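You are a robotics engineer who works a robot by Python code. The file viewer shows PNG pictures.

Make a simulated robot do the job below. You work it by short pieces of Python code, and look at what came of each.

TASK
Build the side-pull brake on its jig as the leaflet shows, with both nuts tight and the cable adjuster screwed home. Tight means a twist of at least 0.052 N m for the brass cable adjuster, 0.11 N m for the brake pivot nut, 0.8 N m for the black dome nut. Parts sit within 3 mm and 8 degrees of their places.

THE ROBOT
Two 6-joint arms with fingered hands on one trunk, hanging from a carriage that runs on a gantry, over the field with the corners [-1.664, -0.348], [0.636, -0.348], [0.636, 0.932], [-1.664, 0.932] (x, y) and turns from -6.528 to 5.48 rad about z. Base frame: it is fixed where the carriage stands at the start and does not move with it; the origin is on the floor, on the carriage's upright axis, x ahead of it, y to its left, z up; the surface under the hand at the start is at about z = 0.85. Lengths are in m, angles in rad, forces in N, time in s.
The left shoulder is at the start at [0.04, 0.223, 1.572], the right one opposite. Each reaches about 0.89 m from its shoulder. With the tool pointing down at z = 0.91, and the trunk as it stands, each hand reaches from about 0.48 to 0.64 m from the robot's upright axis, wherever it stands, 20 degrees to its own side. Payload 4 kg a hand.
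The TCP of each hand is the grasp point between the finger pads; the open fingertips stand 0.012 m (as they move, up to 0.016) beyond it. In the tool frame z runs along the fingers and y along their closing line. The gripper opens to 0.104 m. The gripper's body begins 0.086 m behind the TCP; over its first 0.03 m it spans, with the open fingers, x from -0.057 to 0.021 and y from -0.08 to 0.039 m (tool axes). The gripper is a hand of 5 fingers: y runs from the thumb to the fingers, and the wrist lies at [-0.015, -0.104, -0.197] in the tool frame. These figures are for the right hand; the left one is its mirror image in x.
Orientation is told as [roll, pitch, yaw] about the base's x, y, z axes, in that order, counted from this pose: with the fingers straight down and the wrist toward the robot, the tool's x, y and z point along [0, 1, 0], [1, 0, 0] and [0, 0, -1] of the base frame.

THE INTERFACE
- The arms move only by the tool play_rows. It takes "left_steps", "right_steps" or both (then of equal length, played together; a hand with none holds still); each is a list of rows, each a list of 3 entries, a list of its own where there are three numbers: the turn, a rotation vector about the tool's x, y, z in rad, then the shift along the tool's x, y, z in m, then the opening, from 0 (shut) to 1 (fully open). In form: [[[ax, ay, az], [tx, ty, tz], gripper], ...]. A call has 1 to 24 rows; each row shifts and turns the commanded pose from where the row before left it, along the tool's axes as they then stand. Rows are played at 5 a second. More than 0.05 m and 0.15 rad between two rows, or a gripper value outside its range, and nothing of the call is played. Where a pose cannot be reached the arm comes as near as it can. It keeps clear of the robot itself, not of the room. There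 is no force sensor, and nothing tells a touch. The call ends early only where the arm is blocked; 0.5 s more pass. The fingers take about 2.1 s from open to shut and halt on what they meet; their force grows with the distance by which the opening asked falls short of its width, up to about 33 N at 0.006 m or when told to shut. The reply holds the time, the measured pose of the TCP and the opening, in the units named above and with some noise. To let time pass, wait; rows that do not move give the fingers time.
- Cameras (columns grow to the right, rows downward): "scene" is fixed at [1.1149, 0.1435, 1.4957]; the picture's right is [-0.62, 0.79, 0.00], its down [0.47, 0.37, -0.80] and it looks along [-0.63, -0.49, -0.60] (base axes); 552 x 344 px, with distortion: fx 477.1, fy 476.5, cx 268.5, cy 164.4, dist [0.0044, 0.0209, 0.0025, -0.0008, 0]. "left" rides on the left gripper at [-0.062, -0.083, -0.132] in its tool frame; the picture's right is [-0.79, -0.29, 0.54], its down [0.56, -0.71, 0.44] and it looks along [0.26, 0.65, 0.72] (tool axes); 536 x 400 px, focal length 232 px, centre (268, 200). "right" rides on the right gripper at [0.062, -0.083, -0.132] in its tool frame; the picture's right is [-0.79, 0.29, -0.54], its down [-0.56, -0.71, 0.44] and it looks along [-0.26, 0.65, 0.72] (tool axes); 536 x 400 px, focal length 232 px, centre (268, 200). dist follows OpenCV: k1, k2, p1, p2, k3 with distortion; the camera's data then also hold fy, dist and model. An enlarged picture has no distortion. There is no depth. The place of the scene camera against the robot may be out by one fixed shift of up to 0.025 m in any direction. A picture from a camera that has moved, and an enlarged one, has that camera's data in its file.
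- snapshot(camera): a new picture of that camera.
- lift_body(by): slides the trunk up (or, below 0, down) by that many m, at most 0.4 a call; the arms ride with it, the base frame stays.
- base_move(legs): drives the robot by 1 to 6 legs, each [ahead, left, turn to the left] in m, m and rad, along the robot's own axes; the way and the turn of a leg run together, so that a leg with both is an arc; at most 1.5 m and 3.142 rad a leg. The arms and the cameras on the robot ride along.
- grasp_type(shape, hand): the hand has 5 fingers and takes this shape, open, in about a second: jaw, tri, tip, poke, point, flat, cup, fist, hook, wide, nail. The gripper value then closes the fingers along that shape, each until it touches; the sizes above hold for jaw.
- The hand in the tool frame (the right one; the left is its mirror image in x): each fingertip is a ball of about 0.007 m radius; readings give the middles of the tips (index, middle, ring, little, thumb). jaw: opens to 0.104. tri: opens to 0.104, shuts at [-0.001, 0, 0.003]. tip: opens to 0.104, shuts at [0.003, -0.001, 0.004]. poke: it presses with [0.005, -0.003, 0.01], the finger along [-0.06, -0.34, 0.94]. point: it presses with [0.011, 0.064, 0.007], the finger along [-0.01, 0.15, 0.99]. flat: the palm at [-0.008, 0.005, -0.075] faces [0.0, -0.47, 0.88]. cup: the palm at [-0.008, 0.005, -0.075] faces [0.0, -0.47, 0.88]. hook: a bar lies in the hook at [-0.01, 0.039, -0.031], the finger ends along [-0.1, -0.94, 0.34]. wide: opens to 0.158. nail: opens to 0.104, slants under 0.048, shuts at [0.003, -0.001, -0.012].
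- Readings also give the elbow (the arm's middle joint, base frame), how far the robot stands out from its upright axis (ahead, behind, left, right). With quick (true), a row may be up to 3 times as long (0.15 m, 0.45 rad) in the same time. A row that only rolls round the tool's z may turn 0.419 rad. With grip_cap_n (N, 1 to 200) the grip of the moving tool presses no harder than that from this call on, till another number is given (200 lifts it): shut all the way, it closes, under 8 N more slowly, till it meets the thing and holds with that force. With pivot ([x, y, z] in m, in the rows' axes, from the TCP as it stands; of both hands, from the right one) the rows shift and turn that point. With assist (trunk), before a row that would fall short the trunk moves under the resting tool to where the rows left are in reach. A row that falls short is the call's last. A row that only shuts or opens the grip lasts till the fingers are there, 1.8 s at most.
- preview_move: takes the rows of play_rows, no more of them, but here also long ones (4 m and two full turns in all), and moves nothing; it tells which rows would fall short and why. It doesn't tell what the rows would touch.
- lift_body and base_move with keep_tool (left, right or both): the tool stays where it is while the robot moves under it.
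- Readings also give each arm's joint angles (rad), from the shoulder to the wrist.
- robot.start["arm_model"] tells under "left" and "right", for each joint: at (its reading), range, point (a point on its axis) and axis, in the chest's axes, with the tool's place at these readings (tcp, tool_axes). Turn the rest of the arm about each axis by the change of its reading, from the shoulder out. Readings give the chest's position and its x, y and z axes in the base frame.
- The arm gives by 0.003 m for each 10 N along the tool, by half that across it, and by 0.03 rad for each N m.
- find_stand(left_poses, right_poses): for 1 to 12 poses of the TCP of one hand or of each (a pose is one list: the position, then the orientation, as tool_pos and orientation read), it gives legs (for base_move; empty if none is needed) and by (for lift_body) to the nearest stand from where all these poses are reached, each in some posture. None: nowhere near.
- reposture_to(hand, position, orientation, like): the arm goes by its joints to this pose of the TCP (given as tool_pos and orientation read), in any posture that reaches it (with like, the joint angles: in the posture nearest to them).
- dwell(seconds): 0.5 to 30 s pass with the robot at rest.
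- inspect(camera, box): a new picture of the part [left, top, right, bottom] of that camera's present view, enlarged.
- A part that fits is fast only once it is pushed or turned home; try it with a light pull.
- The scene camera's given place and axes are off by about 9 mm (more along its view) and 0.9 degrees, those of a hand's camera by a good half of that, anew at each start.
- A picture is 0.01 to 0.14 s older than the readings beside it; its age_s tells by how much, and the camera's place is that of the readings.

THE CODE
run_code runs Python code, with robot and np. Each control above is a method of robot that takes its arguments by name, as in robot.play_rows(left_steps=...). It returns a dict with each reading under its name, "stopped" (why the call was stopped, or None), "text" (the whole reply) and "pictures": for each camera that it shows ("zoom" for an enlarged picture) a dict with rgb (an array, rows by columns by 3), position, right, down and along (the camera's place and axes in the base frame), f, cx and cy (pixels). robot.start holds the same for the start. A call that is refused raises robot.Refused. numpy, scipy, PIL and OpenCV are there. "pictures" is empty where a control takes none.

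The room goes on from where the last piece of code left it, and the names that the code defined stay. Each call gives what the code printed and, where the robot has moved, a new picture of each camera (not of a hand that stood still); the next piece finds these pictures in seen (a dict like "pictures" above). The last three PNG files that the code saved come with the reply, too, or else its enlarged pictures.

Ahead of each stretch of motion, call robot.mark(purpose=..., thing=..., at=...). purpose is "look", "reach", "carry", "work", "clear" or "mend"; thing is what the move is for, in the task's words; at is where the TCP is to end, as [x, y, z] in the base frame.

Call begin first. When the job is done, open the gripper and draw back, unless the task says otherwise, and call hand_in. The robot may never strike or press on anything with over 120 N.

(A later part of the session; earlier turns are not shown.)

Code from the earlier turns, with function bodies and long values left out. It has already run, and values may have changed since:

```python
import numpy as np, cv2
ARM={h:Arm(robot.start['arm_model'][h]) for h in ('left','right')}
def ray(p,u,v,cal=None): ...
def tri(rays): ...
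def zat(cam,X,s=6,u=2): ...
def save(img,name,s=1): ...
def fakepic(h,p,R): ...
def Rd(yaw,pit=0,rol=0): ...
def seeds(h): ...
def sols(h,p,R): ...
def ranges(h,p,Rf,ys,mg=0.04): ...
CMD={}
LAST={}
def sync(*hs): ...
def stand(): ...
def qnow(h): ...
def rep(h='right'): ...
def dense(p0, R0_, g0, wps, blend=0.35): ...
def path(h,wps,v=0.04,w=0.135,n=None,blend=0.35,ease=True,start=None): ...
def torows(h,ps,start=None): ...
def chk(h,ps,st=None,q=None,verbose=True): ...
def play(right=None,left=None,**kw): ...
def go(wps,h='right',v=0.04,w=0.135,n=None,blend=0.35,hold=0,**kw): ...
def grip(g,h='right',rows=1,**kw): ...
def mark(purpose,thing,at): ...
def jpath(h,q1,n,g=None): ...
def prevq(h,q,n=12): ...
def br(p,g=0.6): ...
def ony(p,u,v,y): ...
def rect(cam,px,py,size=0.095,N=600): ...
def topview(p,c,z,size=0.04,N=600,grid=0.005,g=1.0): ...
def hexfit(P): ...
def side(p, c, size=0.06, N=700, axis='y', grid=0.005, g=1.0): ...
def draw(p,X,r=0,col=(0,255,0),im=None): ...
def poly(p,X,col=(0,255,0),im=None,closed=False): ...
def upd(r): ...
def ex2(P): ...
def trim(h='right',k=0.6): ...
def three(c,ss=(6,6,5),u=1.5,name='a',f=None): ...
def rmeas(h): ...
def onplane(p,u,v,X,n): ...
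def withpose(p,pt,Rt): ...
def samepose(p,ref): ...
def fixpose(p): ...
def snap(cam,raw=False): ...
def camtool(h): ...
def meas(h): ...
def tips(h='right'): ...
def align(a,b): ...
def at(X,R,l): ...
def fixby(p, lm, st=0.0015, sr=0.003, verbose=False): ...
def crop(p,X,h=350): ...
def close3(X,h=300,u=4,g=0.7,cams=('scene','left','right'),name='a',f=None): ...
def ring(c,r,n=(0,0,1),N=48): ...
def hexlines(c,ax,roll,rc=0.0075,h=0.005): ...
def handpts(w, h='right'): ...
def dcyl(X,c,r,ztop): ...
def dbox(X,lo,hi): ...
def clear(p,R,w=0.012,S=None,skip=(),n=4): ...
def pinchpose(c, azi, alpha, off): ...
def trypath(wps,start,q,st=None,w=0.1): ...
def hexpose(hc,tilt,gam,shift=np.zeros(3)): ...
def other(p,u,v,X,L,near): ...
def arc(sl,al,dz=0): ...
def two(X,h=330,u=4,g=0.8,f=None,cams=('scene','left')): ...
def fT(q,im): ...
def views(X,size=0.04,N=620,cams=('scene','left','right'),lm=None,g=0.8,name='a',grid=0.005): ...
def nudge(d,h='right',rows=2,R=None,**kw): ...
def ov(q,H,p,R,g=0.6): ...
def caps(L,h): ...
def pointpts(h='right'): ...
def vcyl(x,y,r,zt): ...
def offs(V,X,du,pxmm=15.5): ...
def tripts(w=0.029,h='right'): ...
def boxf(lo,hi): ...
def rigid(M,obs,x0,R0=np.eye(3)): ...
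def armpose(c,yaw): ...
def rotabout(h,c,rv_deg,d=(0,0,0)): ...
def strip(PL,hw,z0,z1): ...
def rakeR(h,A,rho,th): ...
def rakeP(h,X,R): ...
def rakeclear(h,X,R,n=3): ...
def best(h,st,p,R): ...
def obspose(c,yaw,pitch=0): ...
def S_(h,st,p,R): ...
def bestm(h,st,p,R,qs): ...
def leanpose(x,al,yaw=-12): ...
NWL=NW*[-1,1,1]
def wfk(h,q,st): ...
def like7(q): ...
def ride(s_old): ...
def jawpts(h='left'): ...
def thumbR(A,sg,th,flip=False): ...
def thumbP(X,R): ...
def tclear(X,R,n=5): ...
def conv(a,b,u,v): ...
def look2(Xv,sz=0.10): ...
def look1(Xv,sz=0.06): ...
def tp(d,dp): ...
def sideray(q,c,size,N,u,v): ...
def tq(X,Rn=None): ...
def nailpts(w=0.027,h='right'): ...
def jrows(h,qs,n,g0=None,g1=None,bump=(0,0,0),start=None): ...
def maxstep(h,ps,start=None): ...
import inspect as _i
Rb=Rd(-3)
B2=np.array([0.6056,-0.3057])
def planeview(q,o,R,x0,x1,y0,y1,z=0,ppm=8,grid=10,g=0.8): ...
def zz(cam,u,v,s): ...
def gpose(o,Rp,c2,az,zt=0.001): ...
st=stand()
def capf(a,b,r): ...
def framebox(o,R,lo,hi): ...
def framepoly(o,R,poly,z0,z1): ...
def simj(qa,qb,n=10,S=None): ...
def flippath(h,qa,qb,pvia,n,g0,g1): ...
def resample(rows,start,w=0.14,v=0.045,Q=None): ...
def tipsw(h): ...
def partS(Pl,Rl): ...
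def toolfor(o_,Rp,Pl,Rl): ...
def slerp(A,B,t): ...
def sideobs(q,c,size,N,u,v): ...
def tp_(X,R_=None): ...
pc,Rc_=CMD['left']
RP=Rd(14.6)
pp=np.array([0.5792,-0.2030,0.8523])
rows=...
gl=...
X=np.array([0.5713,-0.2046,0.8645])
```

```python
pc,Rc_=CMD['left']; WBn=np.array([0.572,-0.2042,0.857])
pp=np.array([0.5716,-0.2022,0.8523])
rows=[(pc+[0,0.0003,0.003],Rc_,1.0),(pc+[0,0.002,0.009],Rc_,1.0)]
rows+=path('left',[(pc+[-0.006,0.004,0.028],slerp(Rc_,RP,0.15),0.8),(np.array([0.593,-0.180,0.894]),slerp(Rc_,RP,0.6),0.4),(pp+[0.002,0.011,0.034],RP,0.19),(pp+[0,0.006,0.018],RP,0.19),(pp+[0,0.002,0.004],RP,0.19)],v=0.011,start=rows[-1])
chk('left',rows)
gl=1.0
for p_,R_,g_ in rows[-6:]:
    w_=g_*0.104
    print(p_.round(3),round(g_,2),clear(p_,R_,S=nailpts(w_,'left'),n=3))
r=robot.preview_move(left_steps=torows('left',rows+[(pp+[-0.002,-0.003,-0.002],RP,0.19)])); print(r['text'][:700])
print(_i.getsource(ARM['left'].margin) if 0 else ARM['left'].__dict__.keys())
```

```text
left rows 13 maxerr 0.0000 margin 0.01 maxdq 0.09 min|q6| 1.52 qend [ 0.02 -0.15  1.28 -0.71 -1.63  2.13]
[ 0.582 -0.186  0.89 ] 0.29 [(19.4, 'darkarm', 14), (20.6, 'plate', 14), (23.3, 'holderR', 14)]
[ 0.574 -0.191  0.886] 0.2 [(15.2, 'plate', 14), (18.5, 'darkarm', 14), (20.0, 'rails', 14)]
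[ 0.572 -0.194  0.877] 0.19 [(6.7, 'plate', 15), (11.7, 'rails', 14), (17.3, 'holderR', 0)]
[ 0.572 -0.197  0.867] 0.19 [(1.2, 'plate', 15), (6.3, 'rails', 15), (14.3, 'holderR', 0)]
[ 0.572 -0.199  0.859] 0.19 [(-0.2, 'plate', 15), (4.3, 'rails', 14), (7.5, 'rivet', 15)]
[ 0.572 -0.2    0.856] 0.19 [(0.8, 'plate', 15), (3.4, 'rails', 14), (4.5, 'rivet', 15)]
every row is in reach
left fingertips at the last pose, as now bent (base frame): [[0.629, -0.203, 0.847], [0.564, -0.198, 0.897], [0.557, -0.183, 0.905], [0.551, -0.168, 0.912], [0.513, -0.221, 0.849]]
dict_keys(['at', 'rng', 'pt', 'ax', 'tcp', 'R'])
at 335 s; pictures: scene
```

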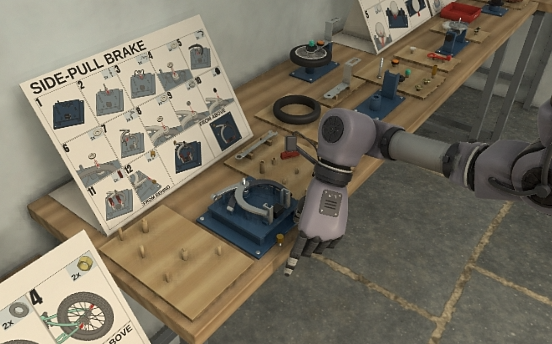

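```python
rows=[(pc+[0,0.0003,0.003],Rc_,1.0),(pc+[0,0.002,0.009],Rc_,1.0)]
rows+=path('left',[(pc+[-0.006,0.004,0.028],slerp(Rc_,RP,0.15),0.8),(np.array([0.593,-0.180,0.894]),slerp(Rc_,RP,0.6),0.4),(pp+[0.001,0.013,0.034],RP,0.19),(pp+[-0.001,0.009,0.018],RP,0.19),(pp+[-0.001,0.004,0.004],RP,0.19)],v=0.010,start=rows[-1])
mark('reach','washer',pp)
play(left=rows,grip_cap_n=5)
q_=zat('right',WBn,6,2); save(side(q_,WBn+[0,0,0.004],0.06,900,'v',g=0.8),'a')
ql=zat('left',WBn,6,2); save(br(ql,0.7),'b')
print(LAST['left_tool_pos'],tipsw('left')[[0,4]])
```

```text
left t=338.4 pos [ 0.5711 -0.1989  0.8567] rpy [ 0.1 -0.  14.5] w 0.0191 err mm [ 0.5 -0.7  0.4] deg [ 0.07  0.   -0.07] q [ 0.01 -0.16  1.28 -0.72 -1.63  2.13] zc 1.473
[0.5717, -0.1998, 0.8569] [[ 0.5892 -0.2013  0.8683]
 [ 0.5532 -0.2035  0.8698]]
at 338 s; pictures: scene, left, a.png, b.png
```

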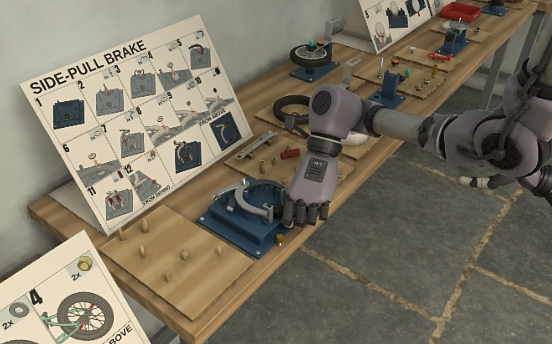

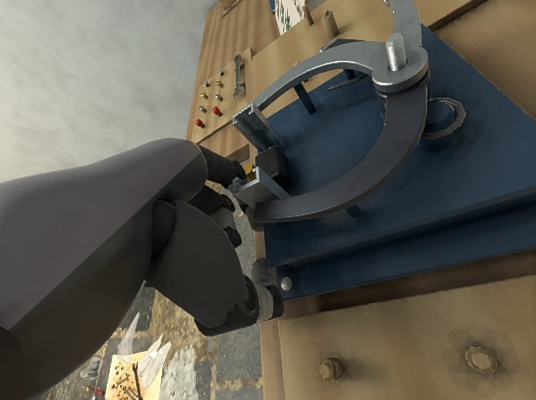

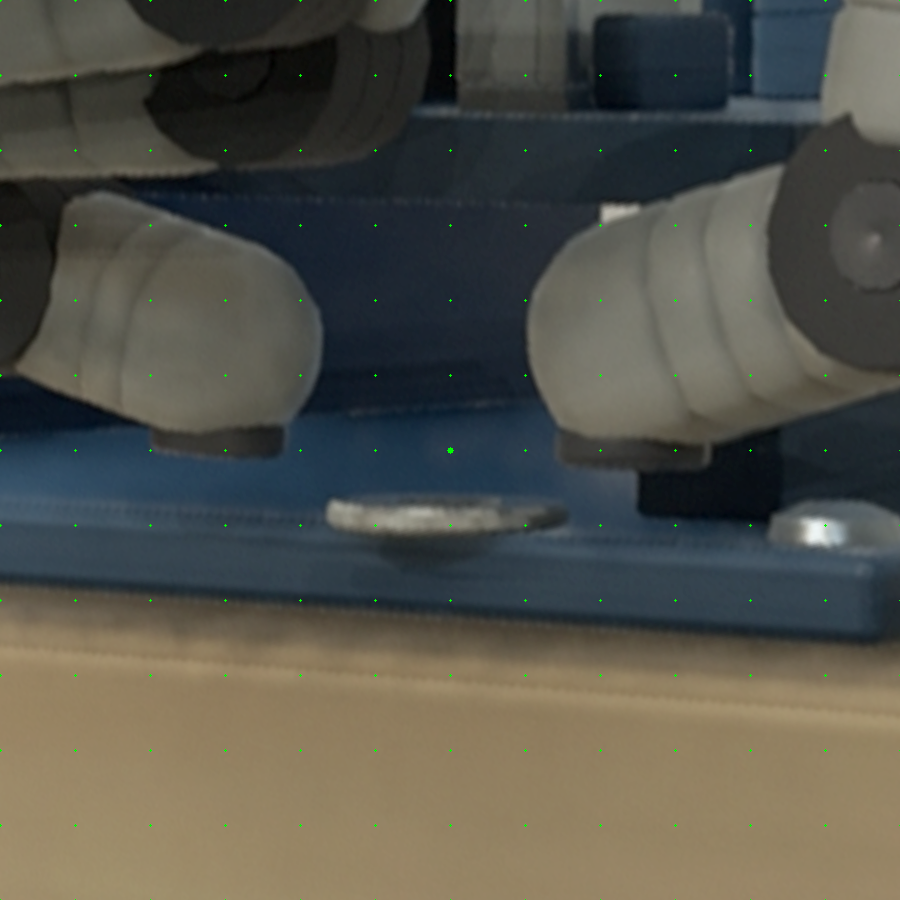

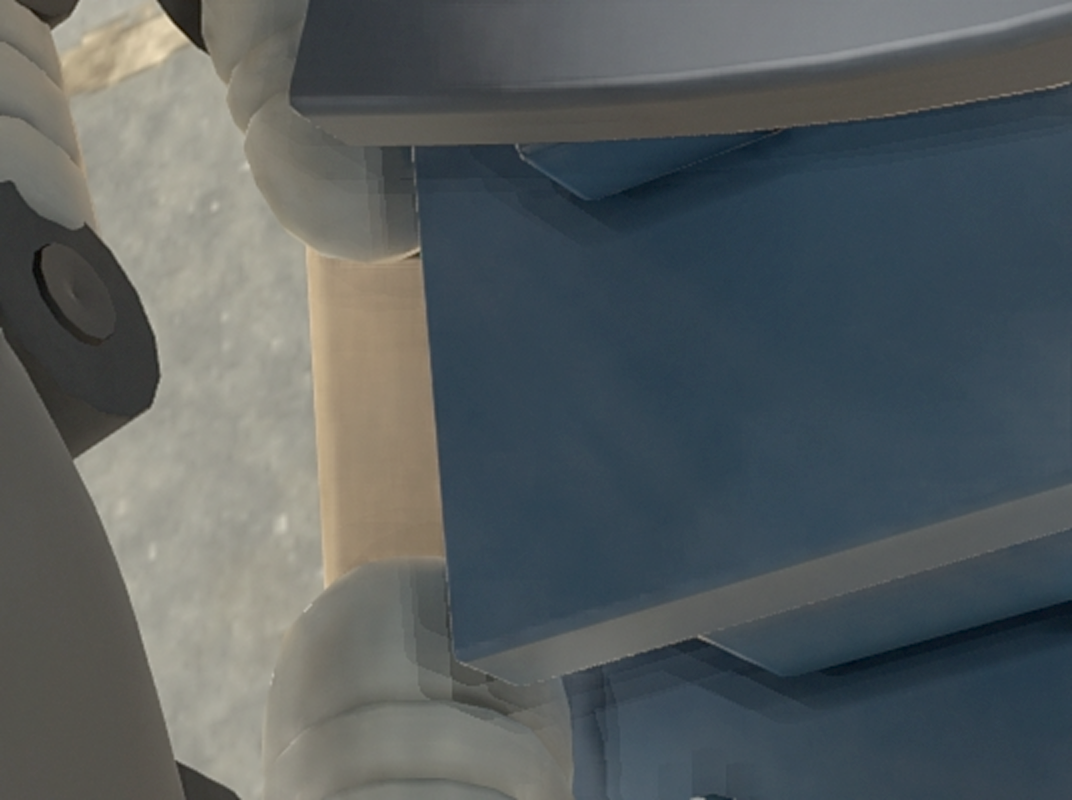

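```python
pc,Rc_=CMD['left']
play(left=[(pc+np.array(d)*0.001,Rc_,0.19) for d in ((0.5,-2,-2.2),(0.8,-3.2,-4.3))])
q_=zat('right',WBn,6,2); save(side(q_,WBn+[0,0,0.004],0.06,900,'v',g=0.8),'a')
print(LAST['left_tool_pos'],tipsw('left')[[0,4]])
```

```text
left t=339.2 pos [ 0.5728 -0.2026  0.8519] rpy [ 0.1  0.  14.5] w 0.0199 err mm [ 1.4 -1.2 -0.1] deg [ 0.04  0.05 -0.13] q [ 0.02 -0.14  1.25 -0.71 -1.62  2.14] zc 1.473
[0.5725, -0.2025, 0.8524] [[ 0.5909 -0.205   0.8635]
 [ 0.5549 -0.2072  0.8651]]
at 339 s; pictures: scene, left, a.png
```

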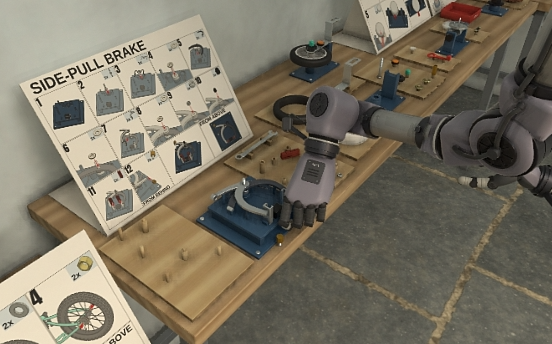

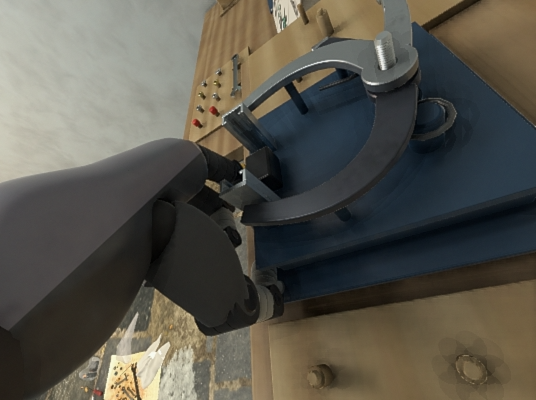

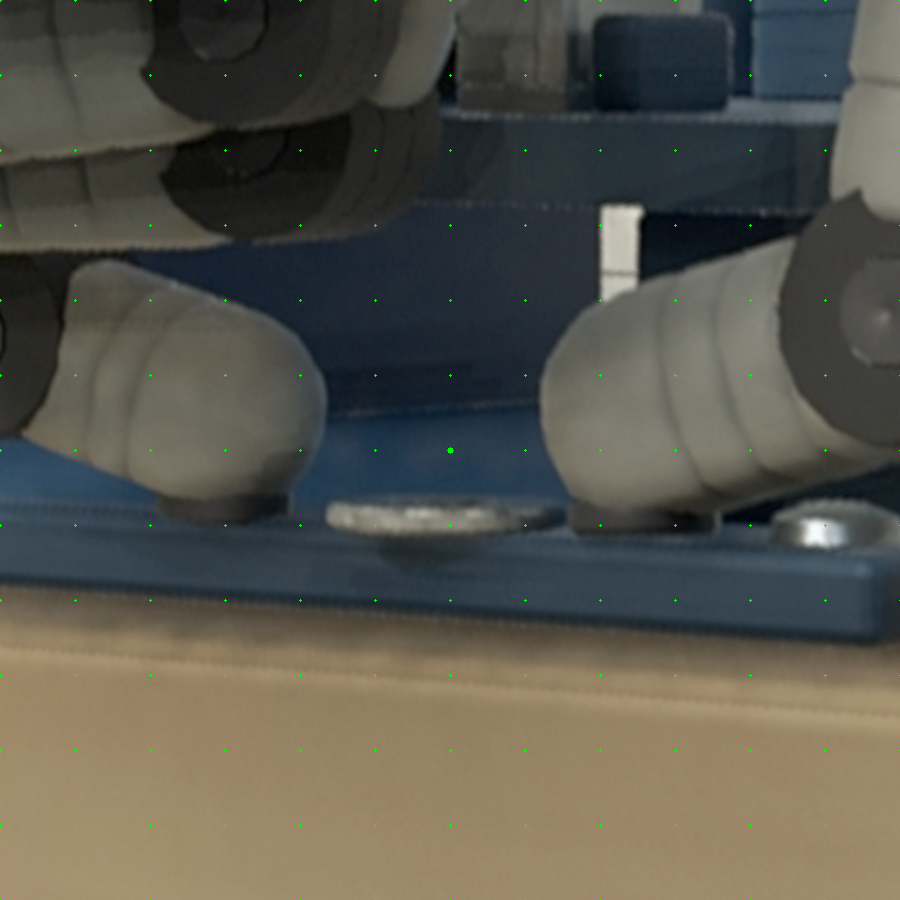

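```python
pc,Rc_=CMD['left']; pc=pc+[-0.0007,-0.0010,0]
play(left=[(pc,Rc_,0.19)]+[(pc,Rc_,0)]*6,grip_cap_n=5)
print(LAST['left_width'],LAST['left_fingertips'])
q_=zat('right',WBn,6,2); save(side(q_,WBn+[0,0,0.004],0.06,900,'v',g=0.8),'b')
if 0.0065<LAST['left_width']<0.0095:
    mark('carry','washer',[0.608,-0.303,0.927])
    play(left=[(pc+np.array(d)*0.001,Rc_,0) for d in [(0,0,2),(0,1.8,6),(0,4,13),(0,5.5,21),(0,6.5,29)]])
    X=WBn+[0,0.005,0.029]
    ql=zat('left',X,6,2); qr=zat('right',X,6,2)
    save(np.hstack([topview(ql,X,X[2],0.04,620,g=0.7),side(qr,X,0.04,620,'v',g=0.8)]),'a'); print(LAST['left_width'])
```

```text
left t=341.2 pos [ 0.5723 -0.204   0.8514] rpy [ 0.  -0.  14.5] w 0.0091 err mm [ 1.6 -1.6 -0.6] deg [ 0.03 -0.04 -0.14] q [ 0.03 -0.15  1.25 -0.71 -1.62  2.14] zc 1.473
0.0091 [[-0.0078, 0.0099, -0.0113], [0.0105, -0.0048, -0.057], [0.0273, -0.0061, -0.0637], [0.0415, -0.0078, -0.0678], [-0.0002, -0.0157, -0.0129]]
left t=342.7 pos [ 0.5735 -0.1974  0.8799] rpy [ 0.1  0.  14.5] w 0.009 err mm [ 2.8 -1.5 -1.1] deg [ 0.12  0.05 -0.13] q [-0.01 -0.16  1.38 -0.73 -1.69  2.08] zc 1.473
0.009
at 343 s; pictures: scene, left, b.png, a.png
```

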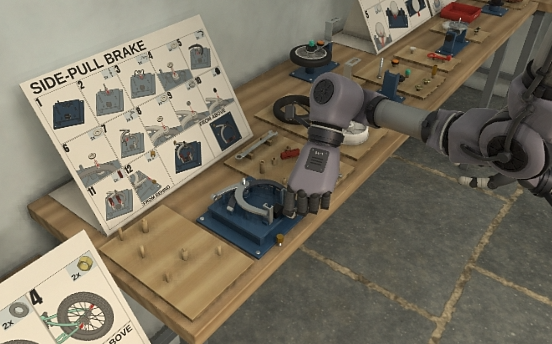

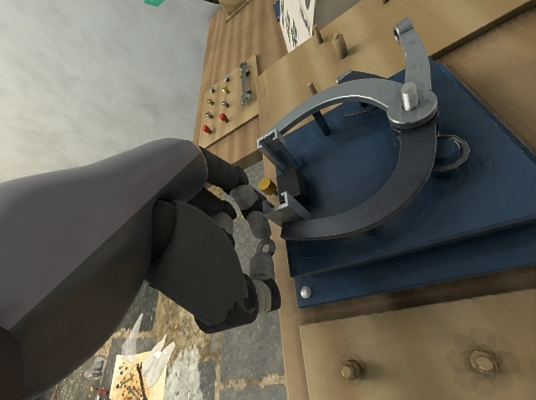

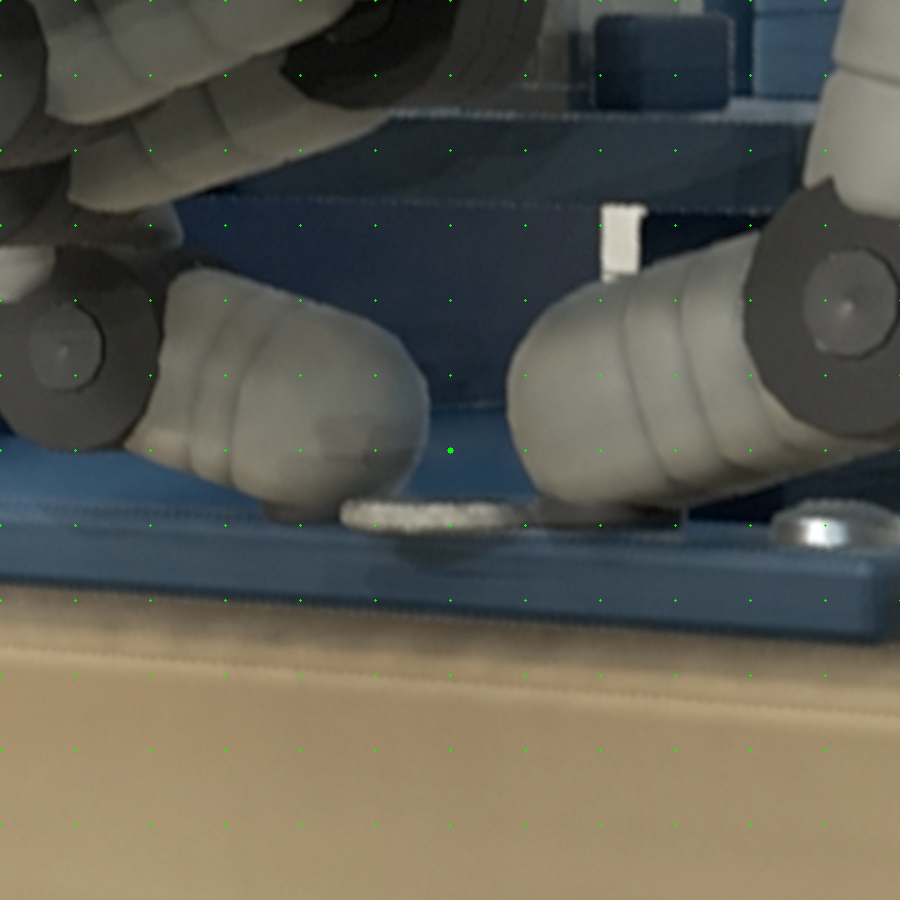

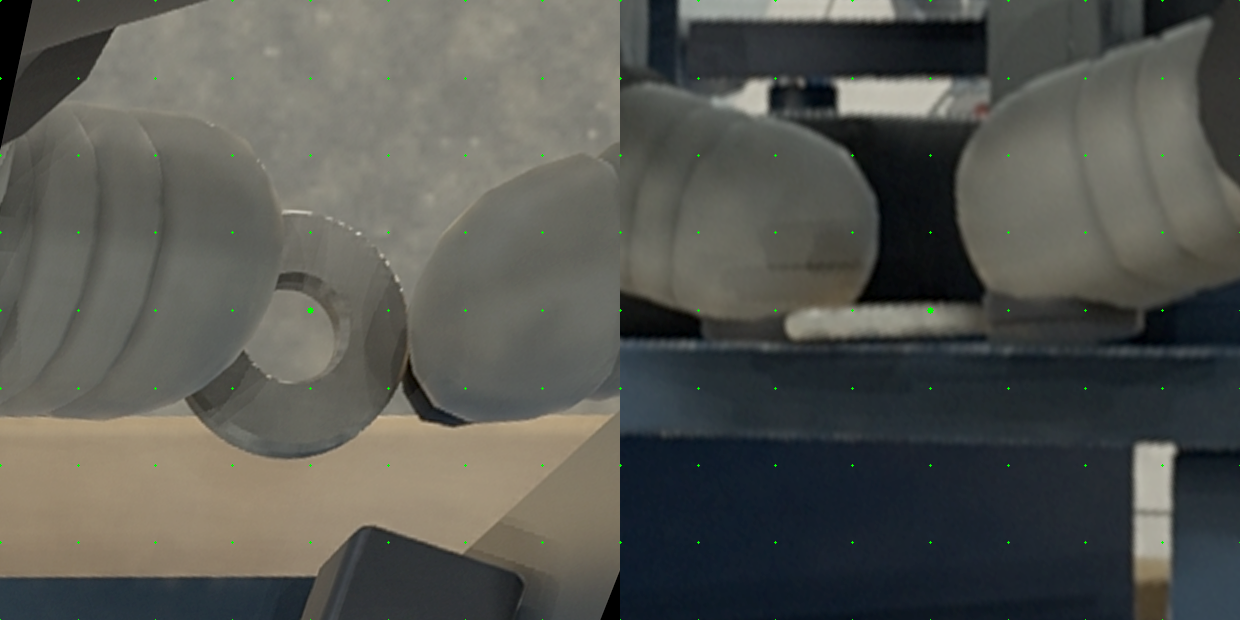

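```python
pc,Rc_=CMD['left']
pb=np.array([0.6083,-0.3038,0.9268])
wps=[(pc+[0.005,0.001,0.030],Rd(11),0),(np.array([0.588,-0.218,0.932]),Rd(5),0),(np.array([0.602,-0.275,0.933]),Rd(-1),0),(pb,Rb,0)]
ps=path('left',wps,v=0.026); chk('left',ps)
print([clear(p_,R_,S=nailpts(0.008,'left'),n=1) for p_,R_,g_ in ps])
play(left=ps)
X=np.r_[B2,0.929]
V=views(X,cams=('left','right'))
```

```text
left rows 8 maxerr 0.0000 margin 0.01 maxdq 0.10 min|q6| 1.61 qend [ 0.18 -0.03  1.32 -0.67 -1.61  1.74]
[[(13.9, 'darkarm', 14)], [(12.2, 'holderR', 0)], [(12.8, 'holderR', 14)], [(16.5, 'holderR', 14)], [(26.0, 'holderR', 14)], [(16.9, 'bolt', 0)], [(8.7, 'bolt', 0)], [(6.1, 'bolt', 14)]]
left t=344.8 pos [ 0.6089 -0.3064  0.9248] rpy [ 0.3 -0.1 -2.8] w 0.0085 err mm [ 0.6 -2.6 -2. ] deg [ 0.3  -0.13  0.18] q [ 0.18 -0.03  1.31 -0.67 -1.6   1.74] zc 1.473
at 345 s; pictures: scene, left, a.png
```

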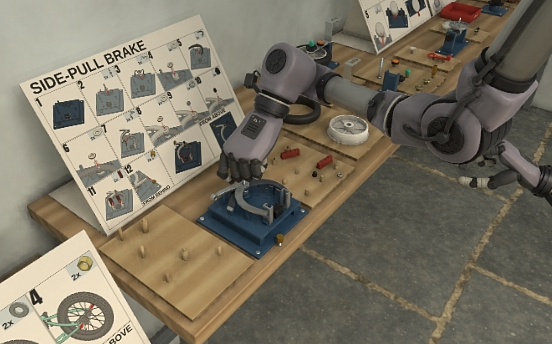

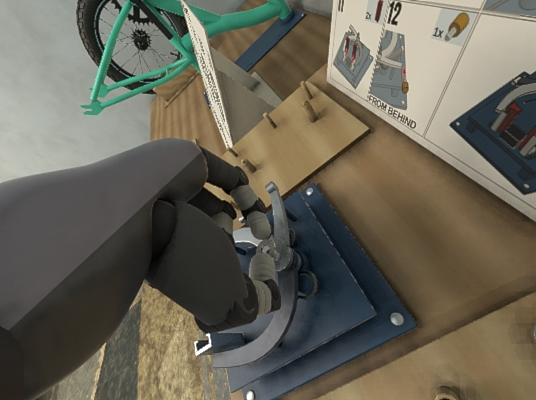

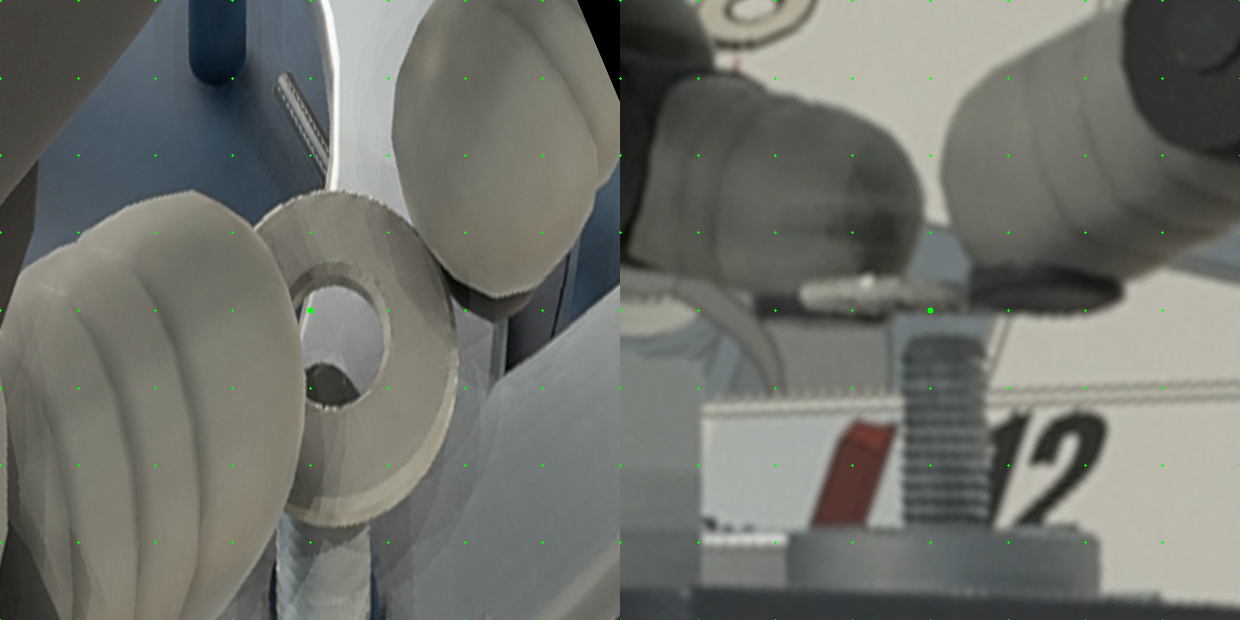

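```python
nudge([-1.2,-0.1,-1.0],'left')
V=views(X,cams=('left','right'))
```

```text
left t=345.8 pos [ 0.6085 -0.3067  0.9245] rpy [ 0.2 -0.1 -2.8] w 0.0085 err mm [ 1.4 -2.8 -1.3] deg [ 0.21 -0.13  0.18] q [ 0.18 -0.04  1.3  -0.67 -1.6   1.74] zc 1.473
at 346 s; pictures: scene, a.png
```

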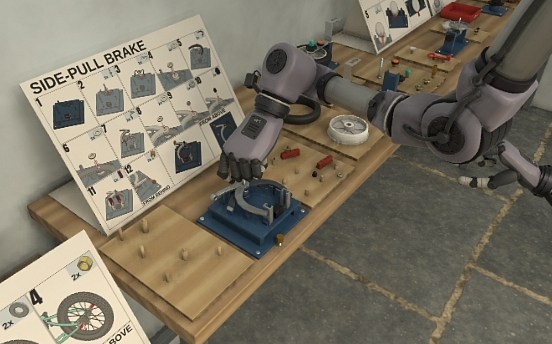

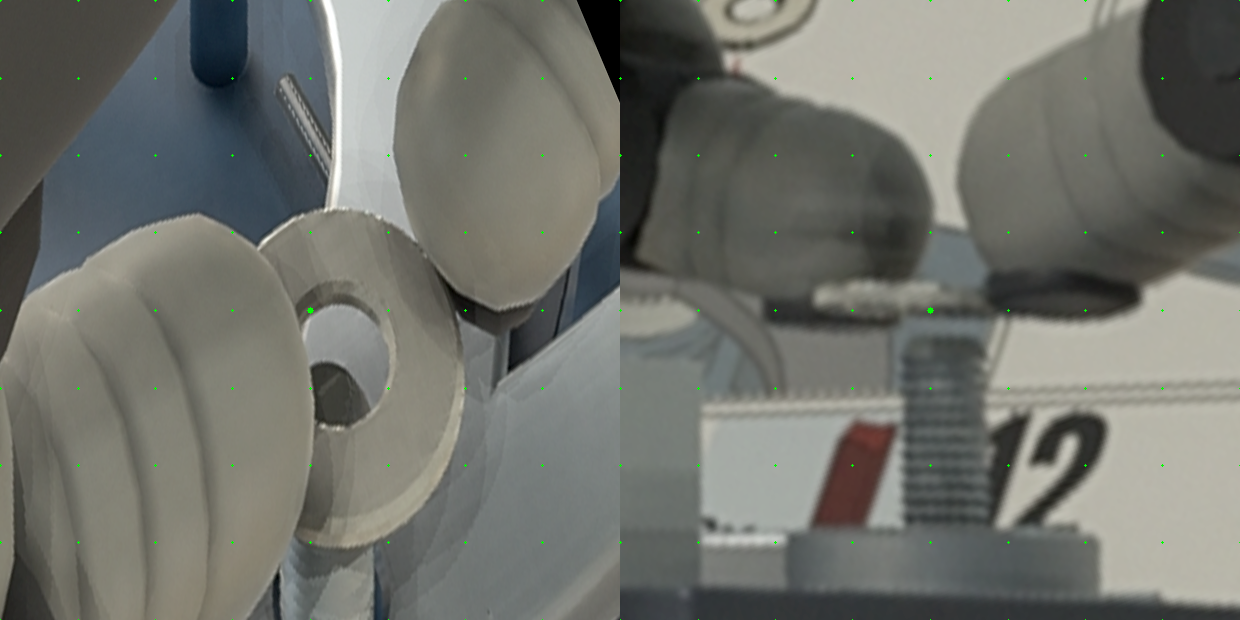

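```python
pc,Rc_=CMD['left']
play(left=[(pc+np.array([-0.7,0.6,-d])*0.001,Rc_,0) for d in (0.3,1.5,3.5,7,10.5)])
V=views(X-[0,0,0.008],cams=('left','right'))
print(LAST['left_width'])
```

```text
left t=347.1 pos [ 0.6071 -0.3051  0.9152] rpy [ 0.3 -0.2 -2.8] w 0.0085 err mm [ 0.7 -1.8 -0.1] deg [ 0.24 -0.21  0.22] q [ 0.18 -0.04  1.27 -0.68 -1.58  1.77] zc 1.473
0.0085
at 347 s; pictures: scene, left, a.png
```

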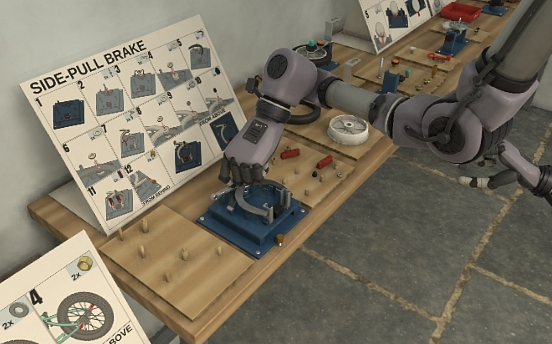

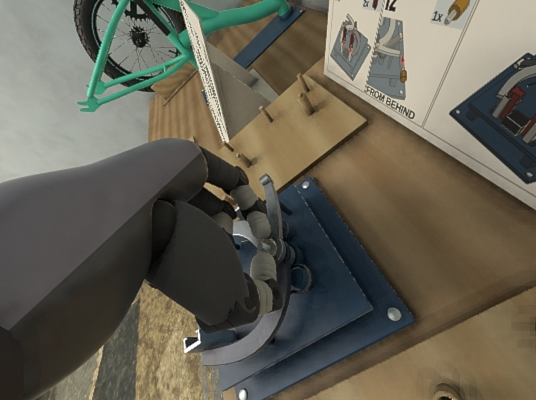

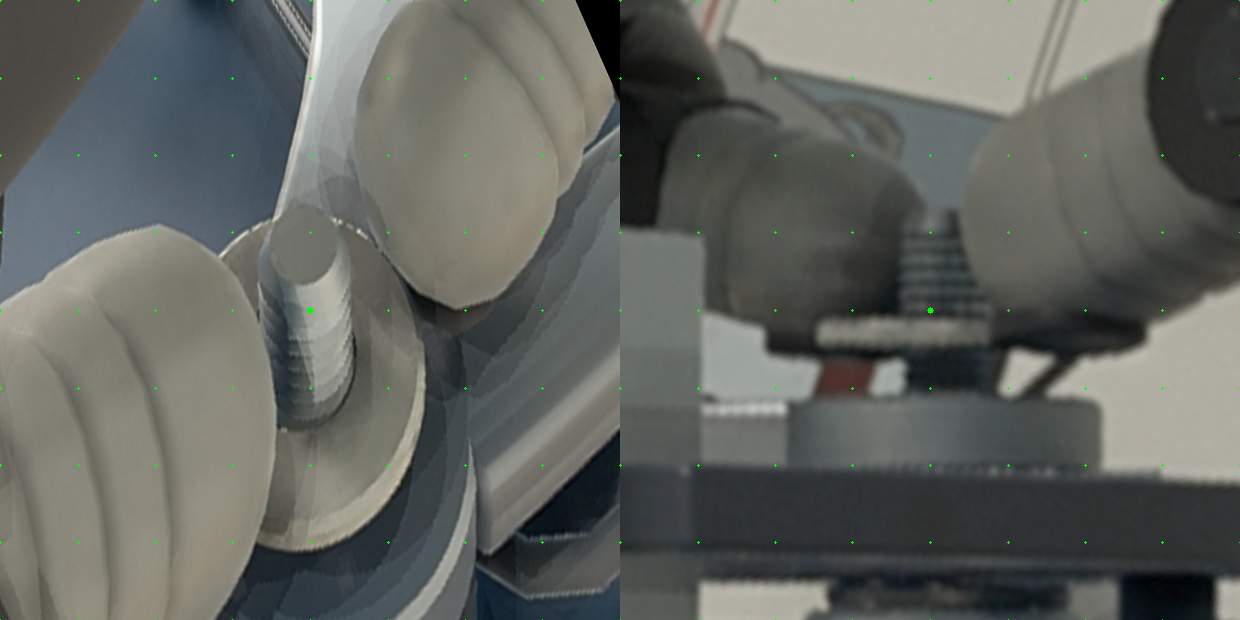

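```python
NC=np.array([0.425,-0.235,0.862])
A_=zat('scene',NC,6,2); C_=zat('right',NC,5,2)
save(br(A_,0.8),'a'); save(br(C_,0.8),'b')
for yaw in range(90,-300,-30):
    R_=Rd(yaw); p_=at(np.r_[B2,0.925],R_,NWL); o=best('left',st,p_,R_)
    print(yaw,[(round(m,2),q_.round(2).tolist()) for m,q_ in o[:2]])
```

```text
90 []
60 [(np.float64(0.0), [0.5, 0.04, 0.9, -0.19, -2.01, 2.76])]
30 [(np.float64(0.14), [0.35, -0.02, 1.08, -0.5, -1.86, 2.26]), (np.float64(0.02), [0.34, 0.22, 1.27, 2.8, 1.99, -1.04])]
0 [(np.float64(0.16), [0.17, 0.21, 1.52, 2.7, 1.78, -1.49]), (np.float64(0.14), [0.18, -0.04, 1.29, -0.67, -1.62, 1.8])]
-30 [(np.float64(0.16), [0.03, -0.01, 1.48, -0.64, -1.33, 1.35]), (np.float64(0.05), [0.02, 0.29, 1.68, 2.82, 1.5, -1.88])]
-60 [(np.float64(0.25), [-0.08, 0.08, 1.62, -0.4, -1.08, 0.86])]
-90 [(np.float64(0.4), [-0.14, 0.22, 1.71, 0.05, -0.94, 0.29])]
-120 [(np.float64(0.56), [-0.11, 0.39, 1.7, 0.58, -0.97, -0.33]), (np.float64(0.47), [-0.09, 0.61, 1.4, -2.15, 0.77, 2.53])]
-150 [(np.float64(0.76), [0.05, 0.59, 1.17, -1.88, 1.05, 1.81]), (np.float64(0.65), [0.02, 0.48, 1.57, 0.99, -1.18, -0.94])]
-180 [(np.float64(0.6), [0.26, 0.54, 0.93, -1.94, 1.41, 1.29]), (np.float64(0.49), [0.21, 0.45, 1.36, 1.08, -1.52, -1.47])]
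-210 [(np.float64(0.32), [0.46, 0.48, 0.72, -2.21, 1.69, 0.82]), (np.float64(0.18), [0.41, 0.35, 1.11, 0.91, -1.83, -1.98])]
-240 [(np.float64(0.15), [0.59, 0.41, 0.6, -2.56, 1.86, 0.37]), (np.float64(0.01), [0.55, 0.24, 0.89, 0.57, -1.99, -2.51])]
-270 []
at 347 s; pictures: a.png, b.png
```

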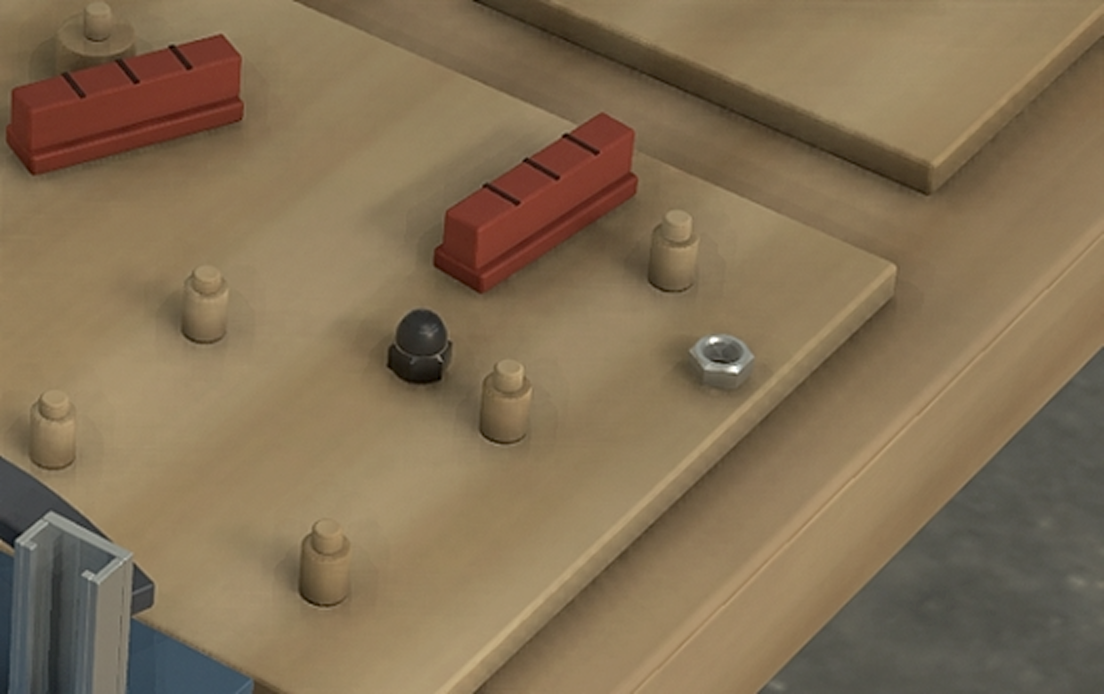

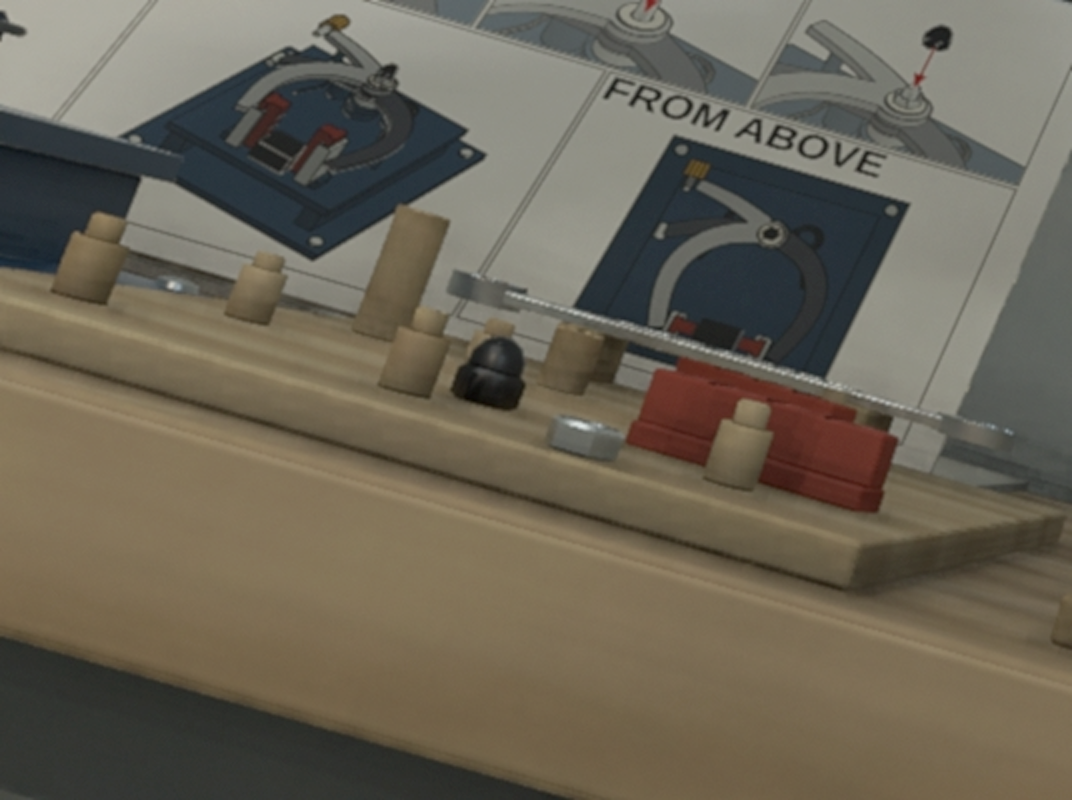

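```python
print(tri([ray(A_,721,352),ray(C_,588,421)]), tri([ray(A_,422,331),ray(C_,499,361)]))
NUT=tri([ray(A_,721,352),ray(C_,588,421)])[0]; DOME=tri([ray(A_,422,331),ray(C_,499,361)])[0]
A6=zat('scene',NC,6,3); C6=zat('right',NC,6,3)
save(np.hstack([topview(A6,NUT,NUT[2],0.025,600,g=0.8),side(C6,NUT,0.025,600,'v',g=0.7)]),'a')
save(np.hstack([topview(A6,DOME,0.8632,0.025,600,g=0.5),side(C6,DOME,0.025,600,'v',g=0.5),side(A6,DOME,0.025,600,'v',g=0.5)]),'b')
```

```text
(array([ 0.408 , -0.2106,  0.8628]), array([0.0003, 0.0003])) (array([ 0.4395, -0.2529,  0.8654]), array([0.0002, 0.0002]))
at 347 s; pictures: a.png, b.png
```

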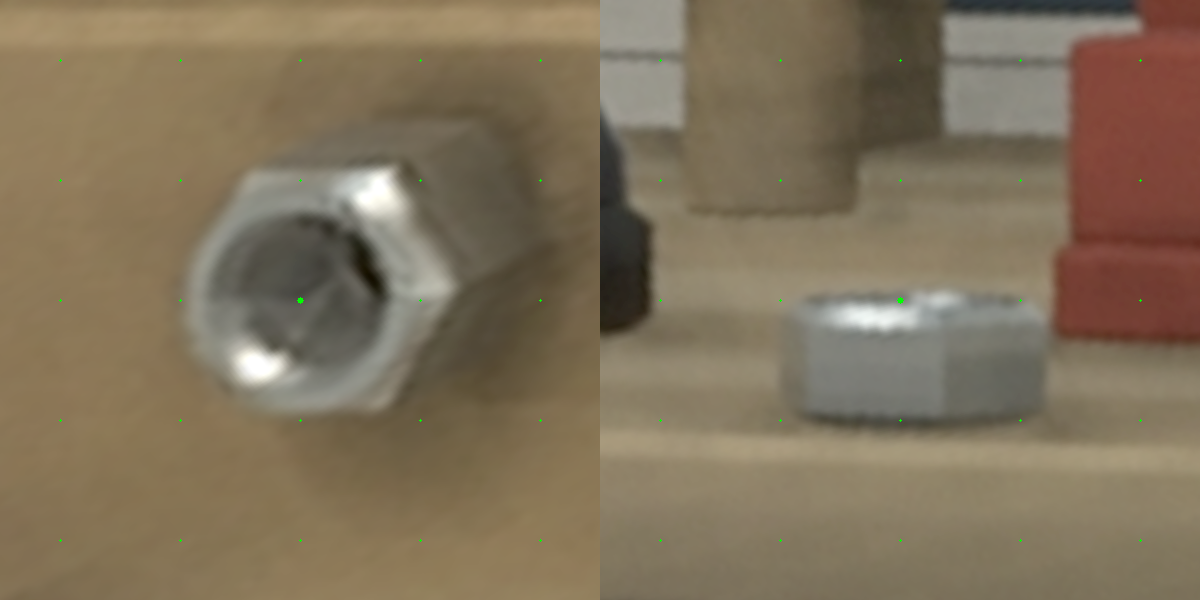

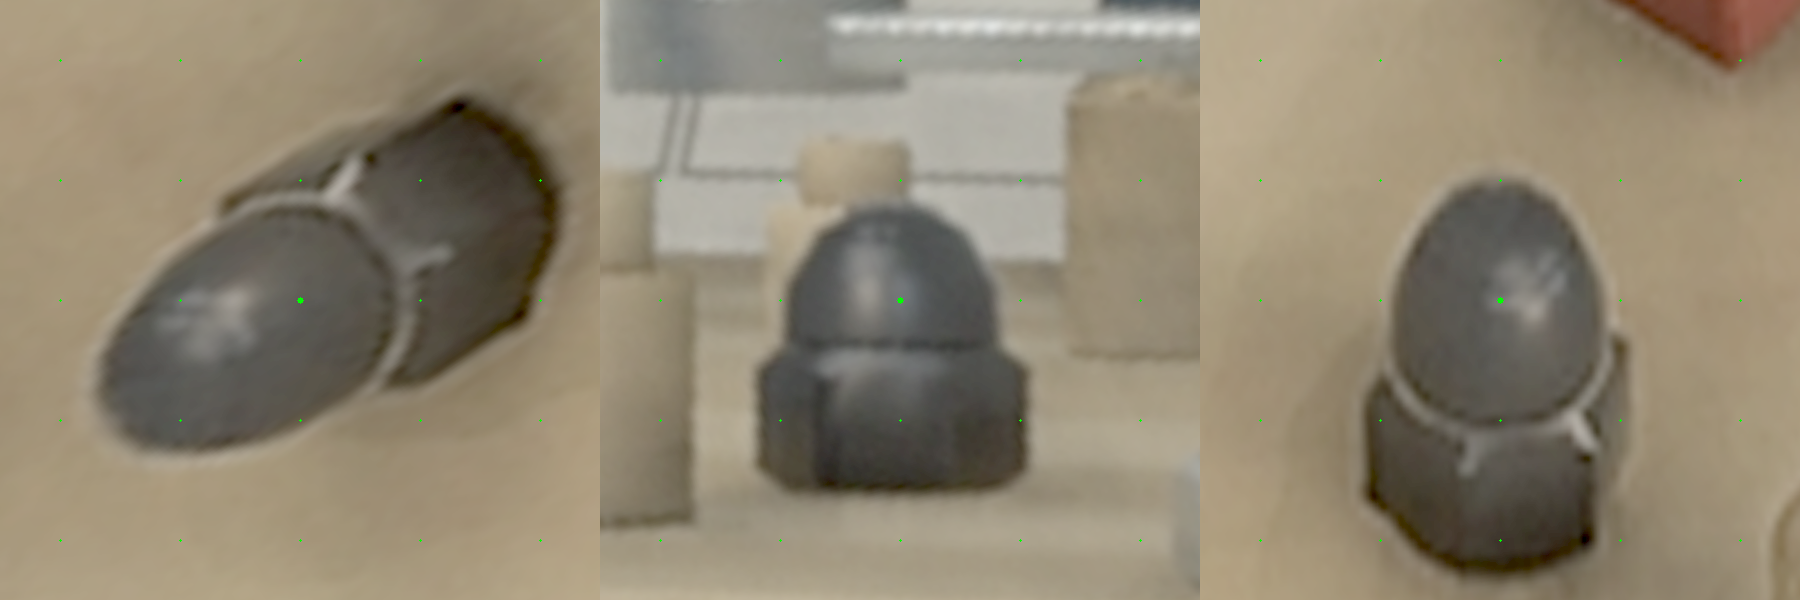

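```python
P1c=np.array([0.402,-0.262,0.865]); P2c=np.array([0.425,-0.33,0.865])
Ap=zat('scene',(P1c+P2c)/2,6,3)
c1=crop(Ap,P1c,250); c2=crop(Ap,P2c,250)
save(np.hstack([br(c1,0.8),br(c2,0.8)]),'a',1.8)
Cp=crop(zat('right',P1c,6,3),P1c,300); save(br(Cp,0.7),'b',1.6)
```

```text
at 347 s; pictures: a.png, b.png
```

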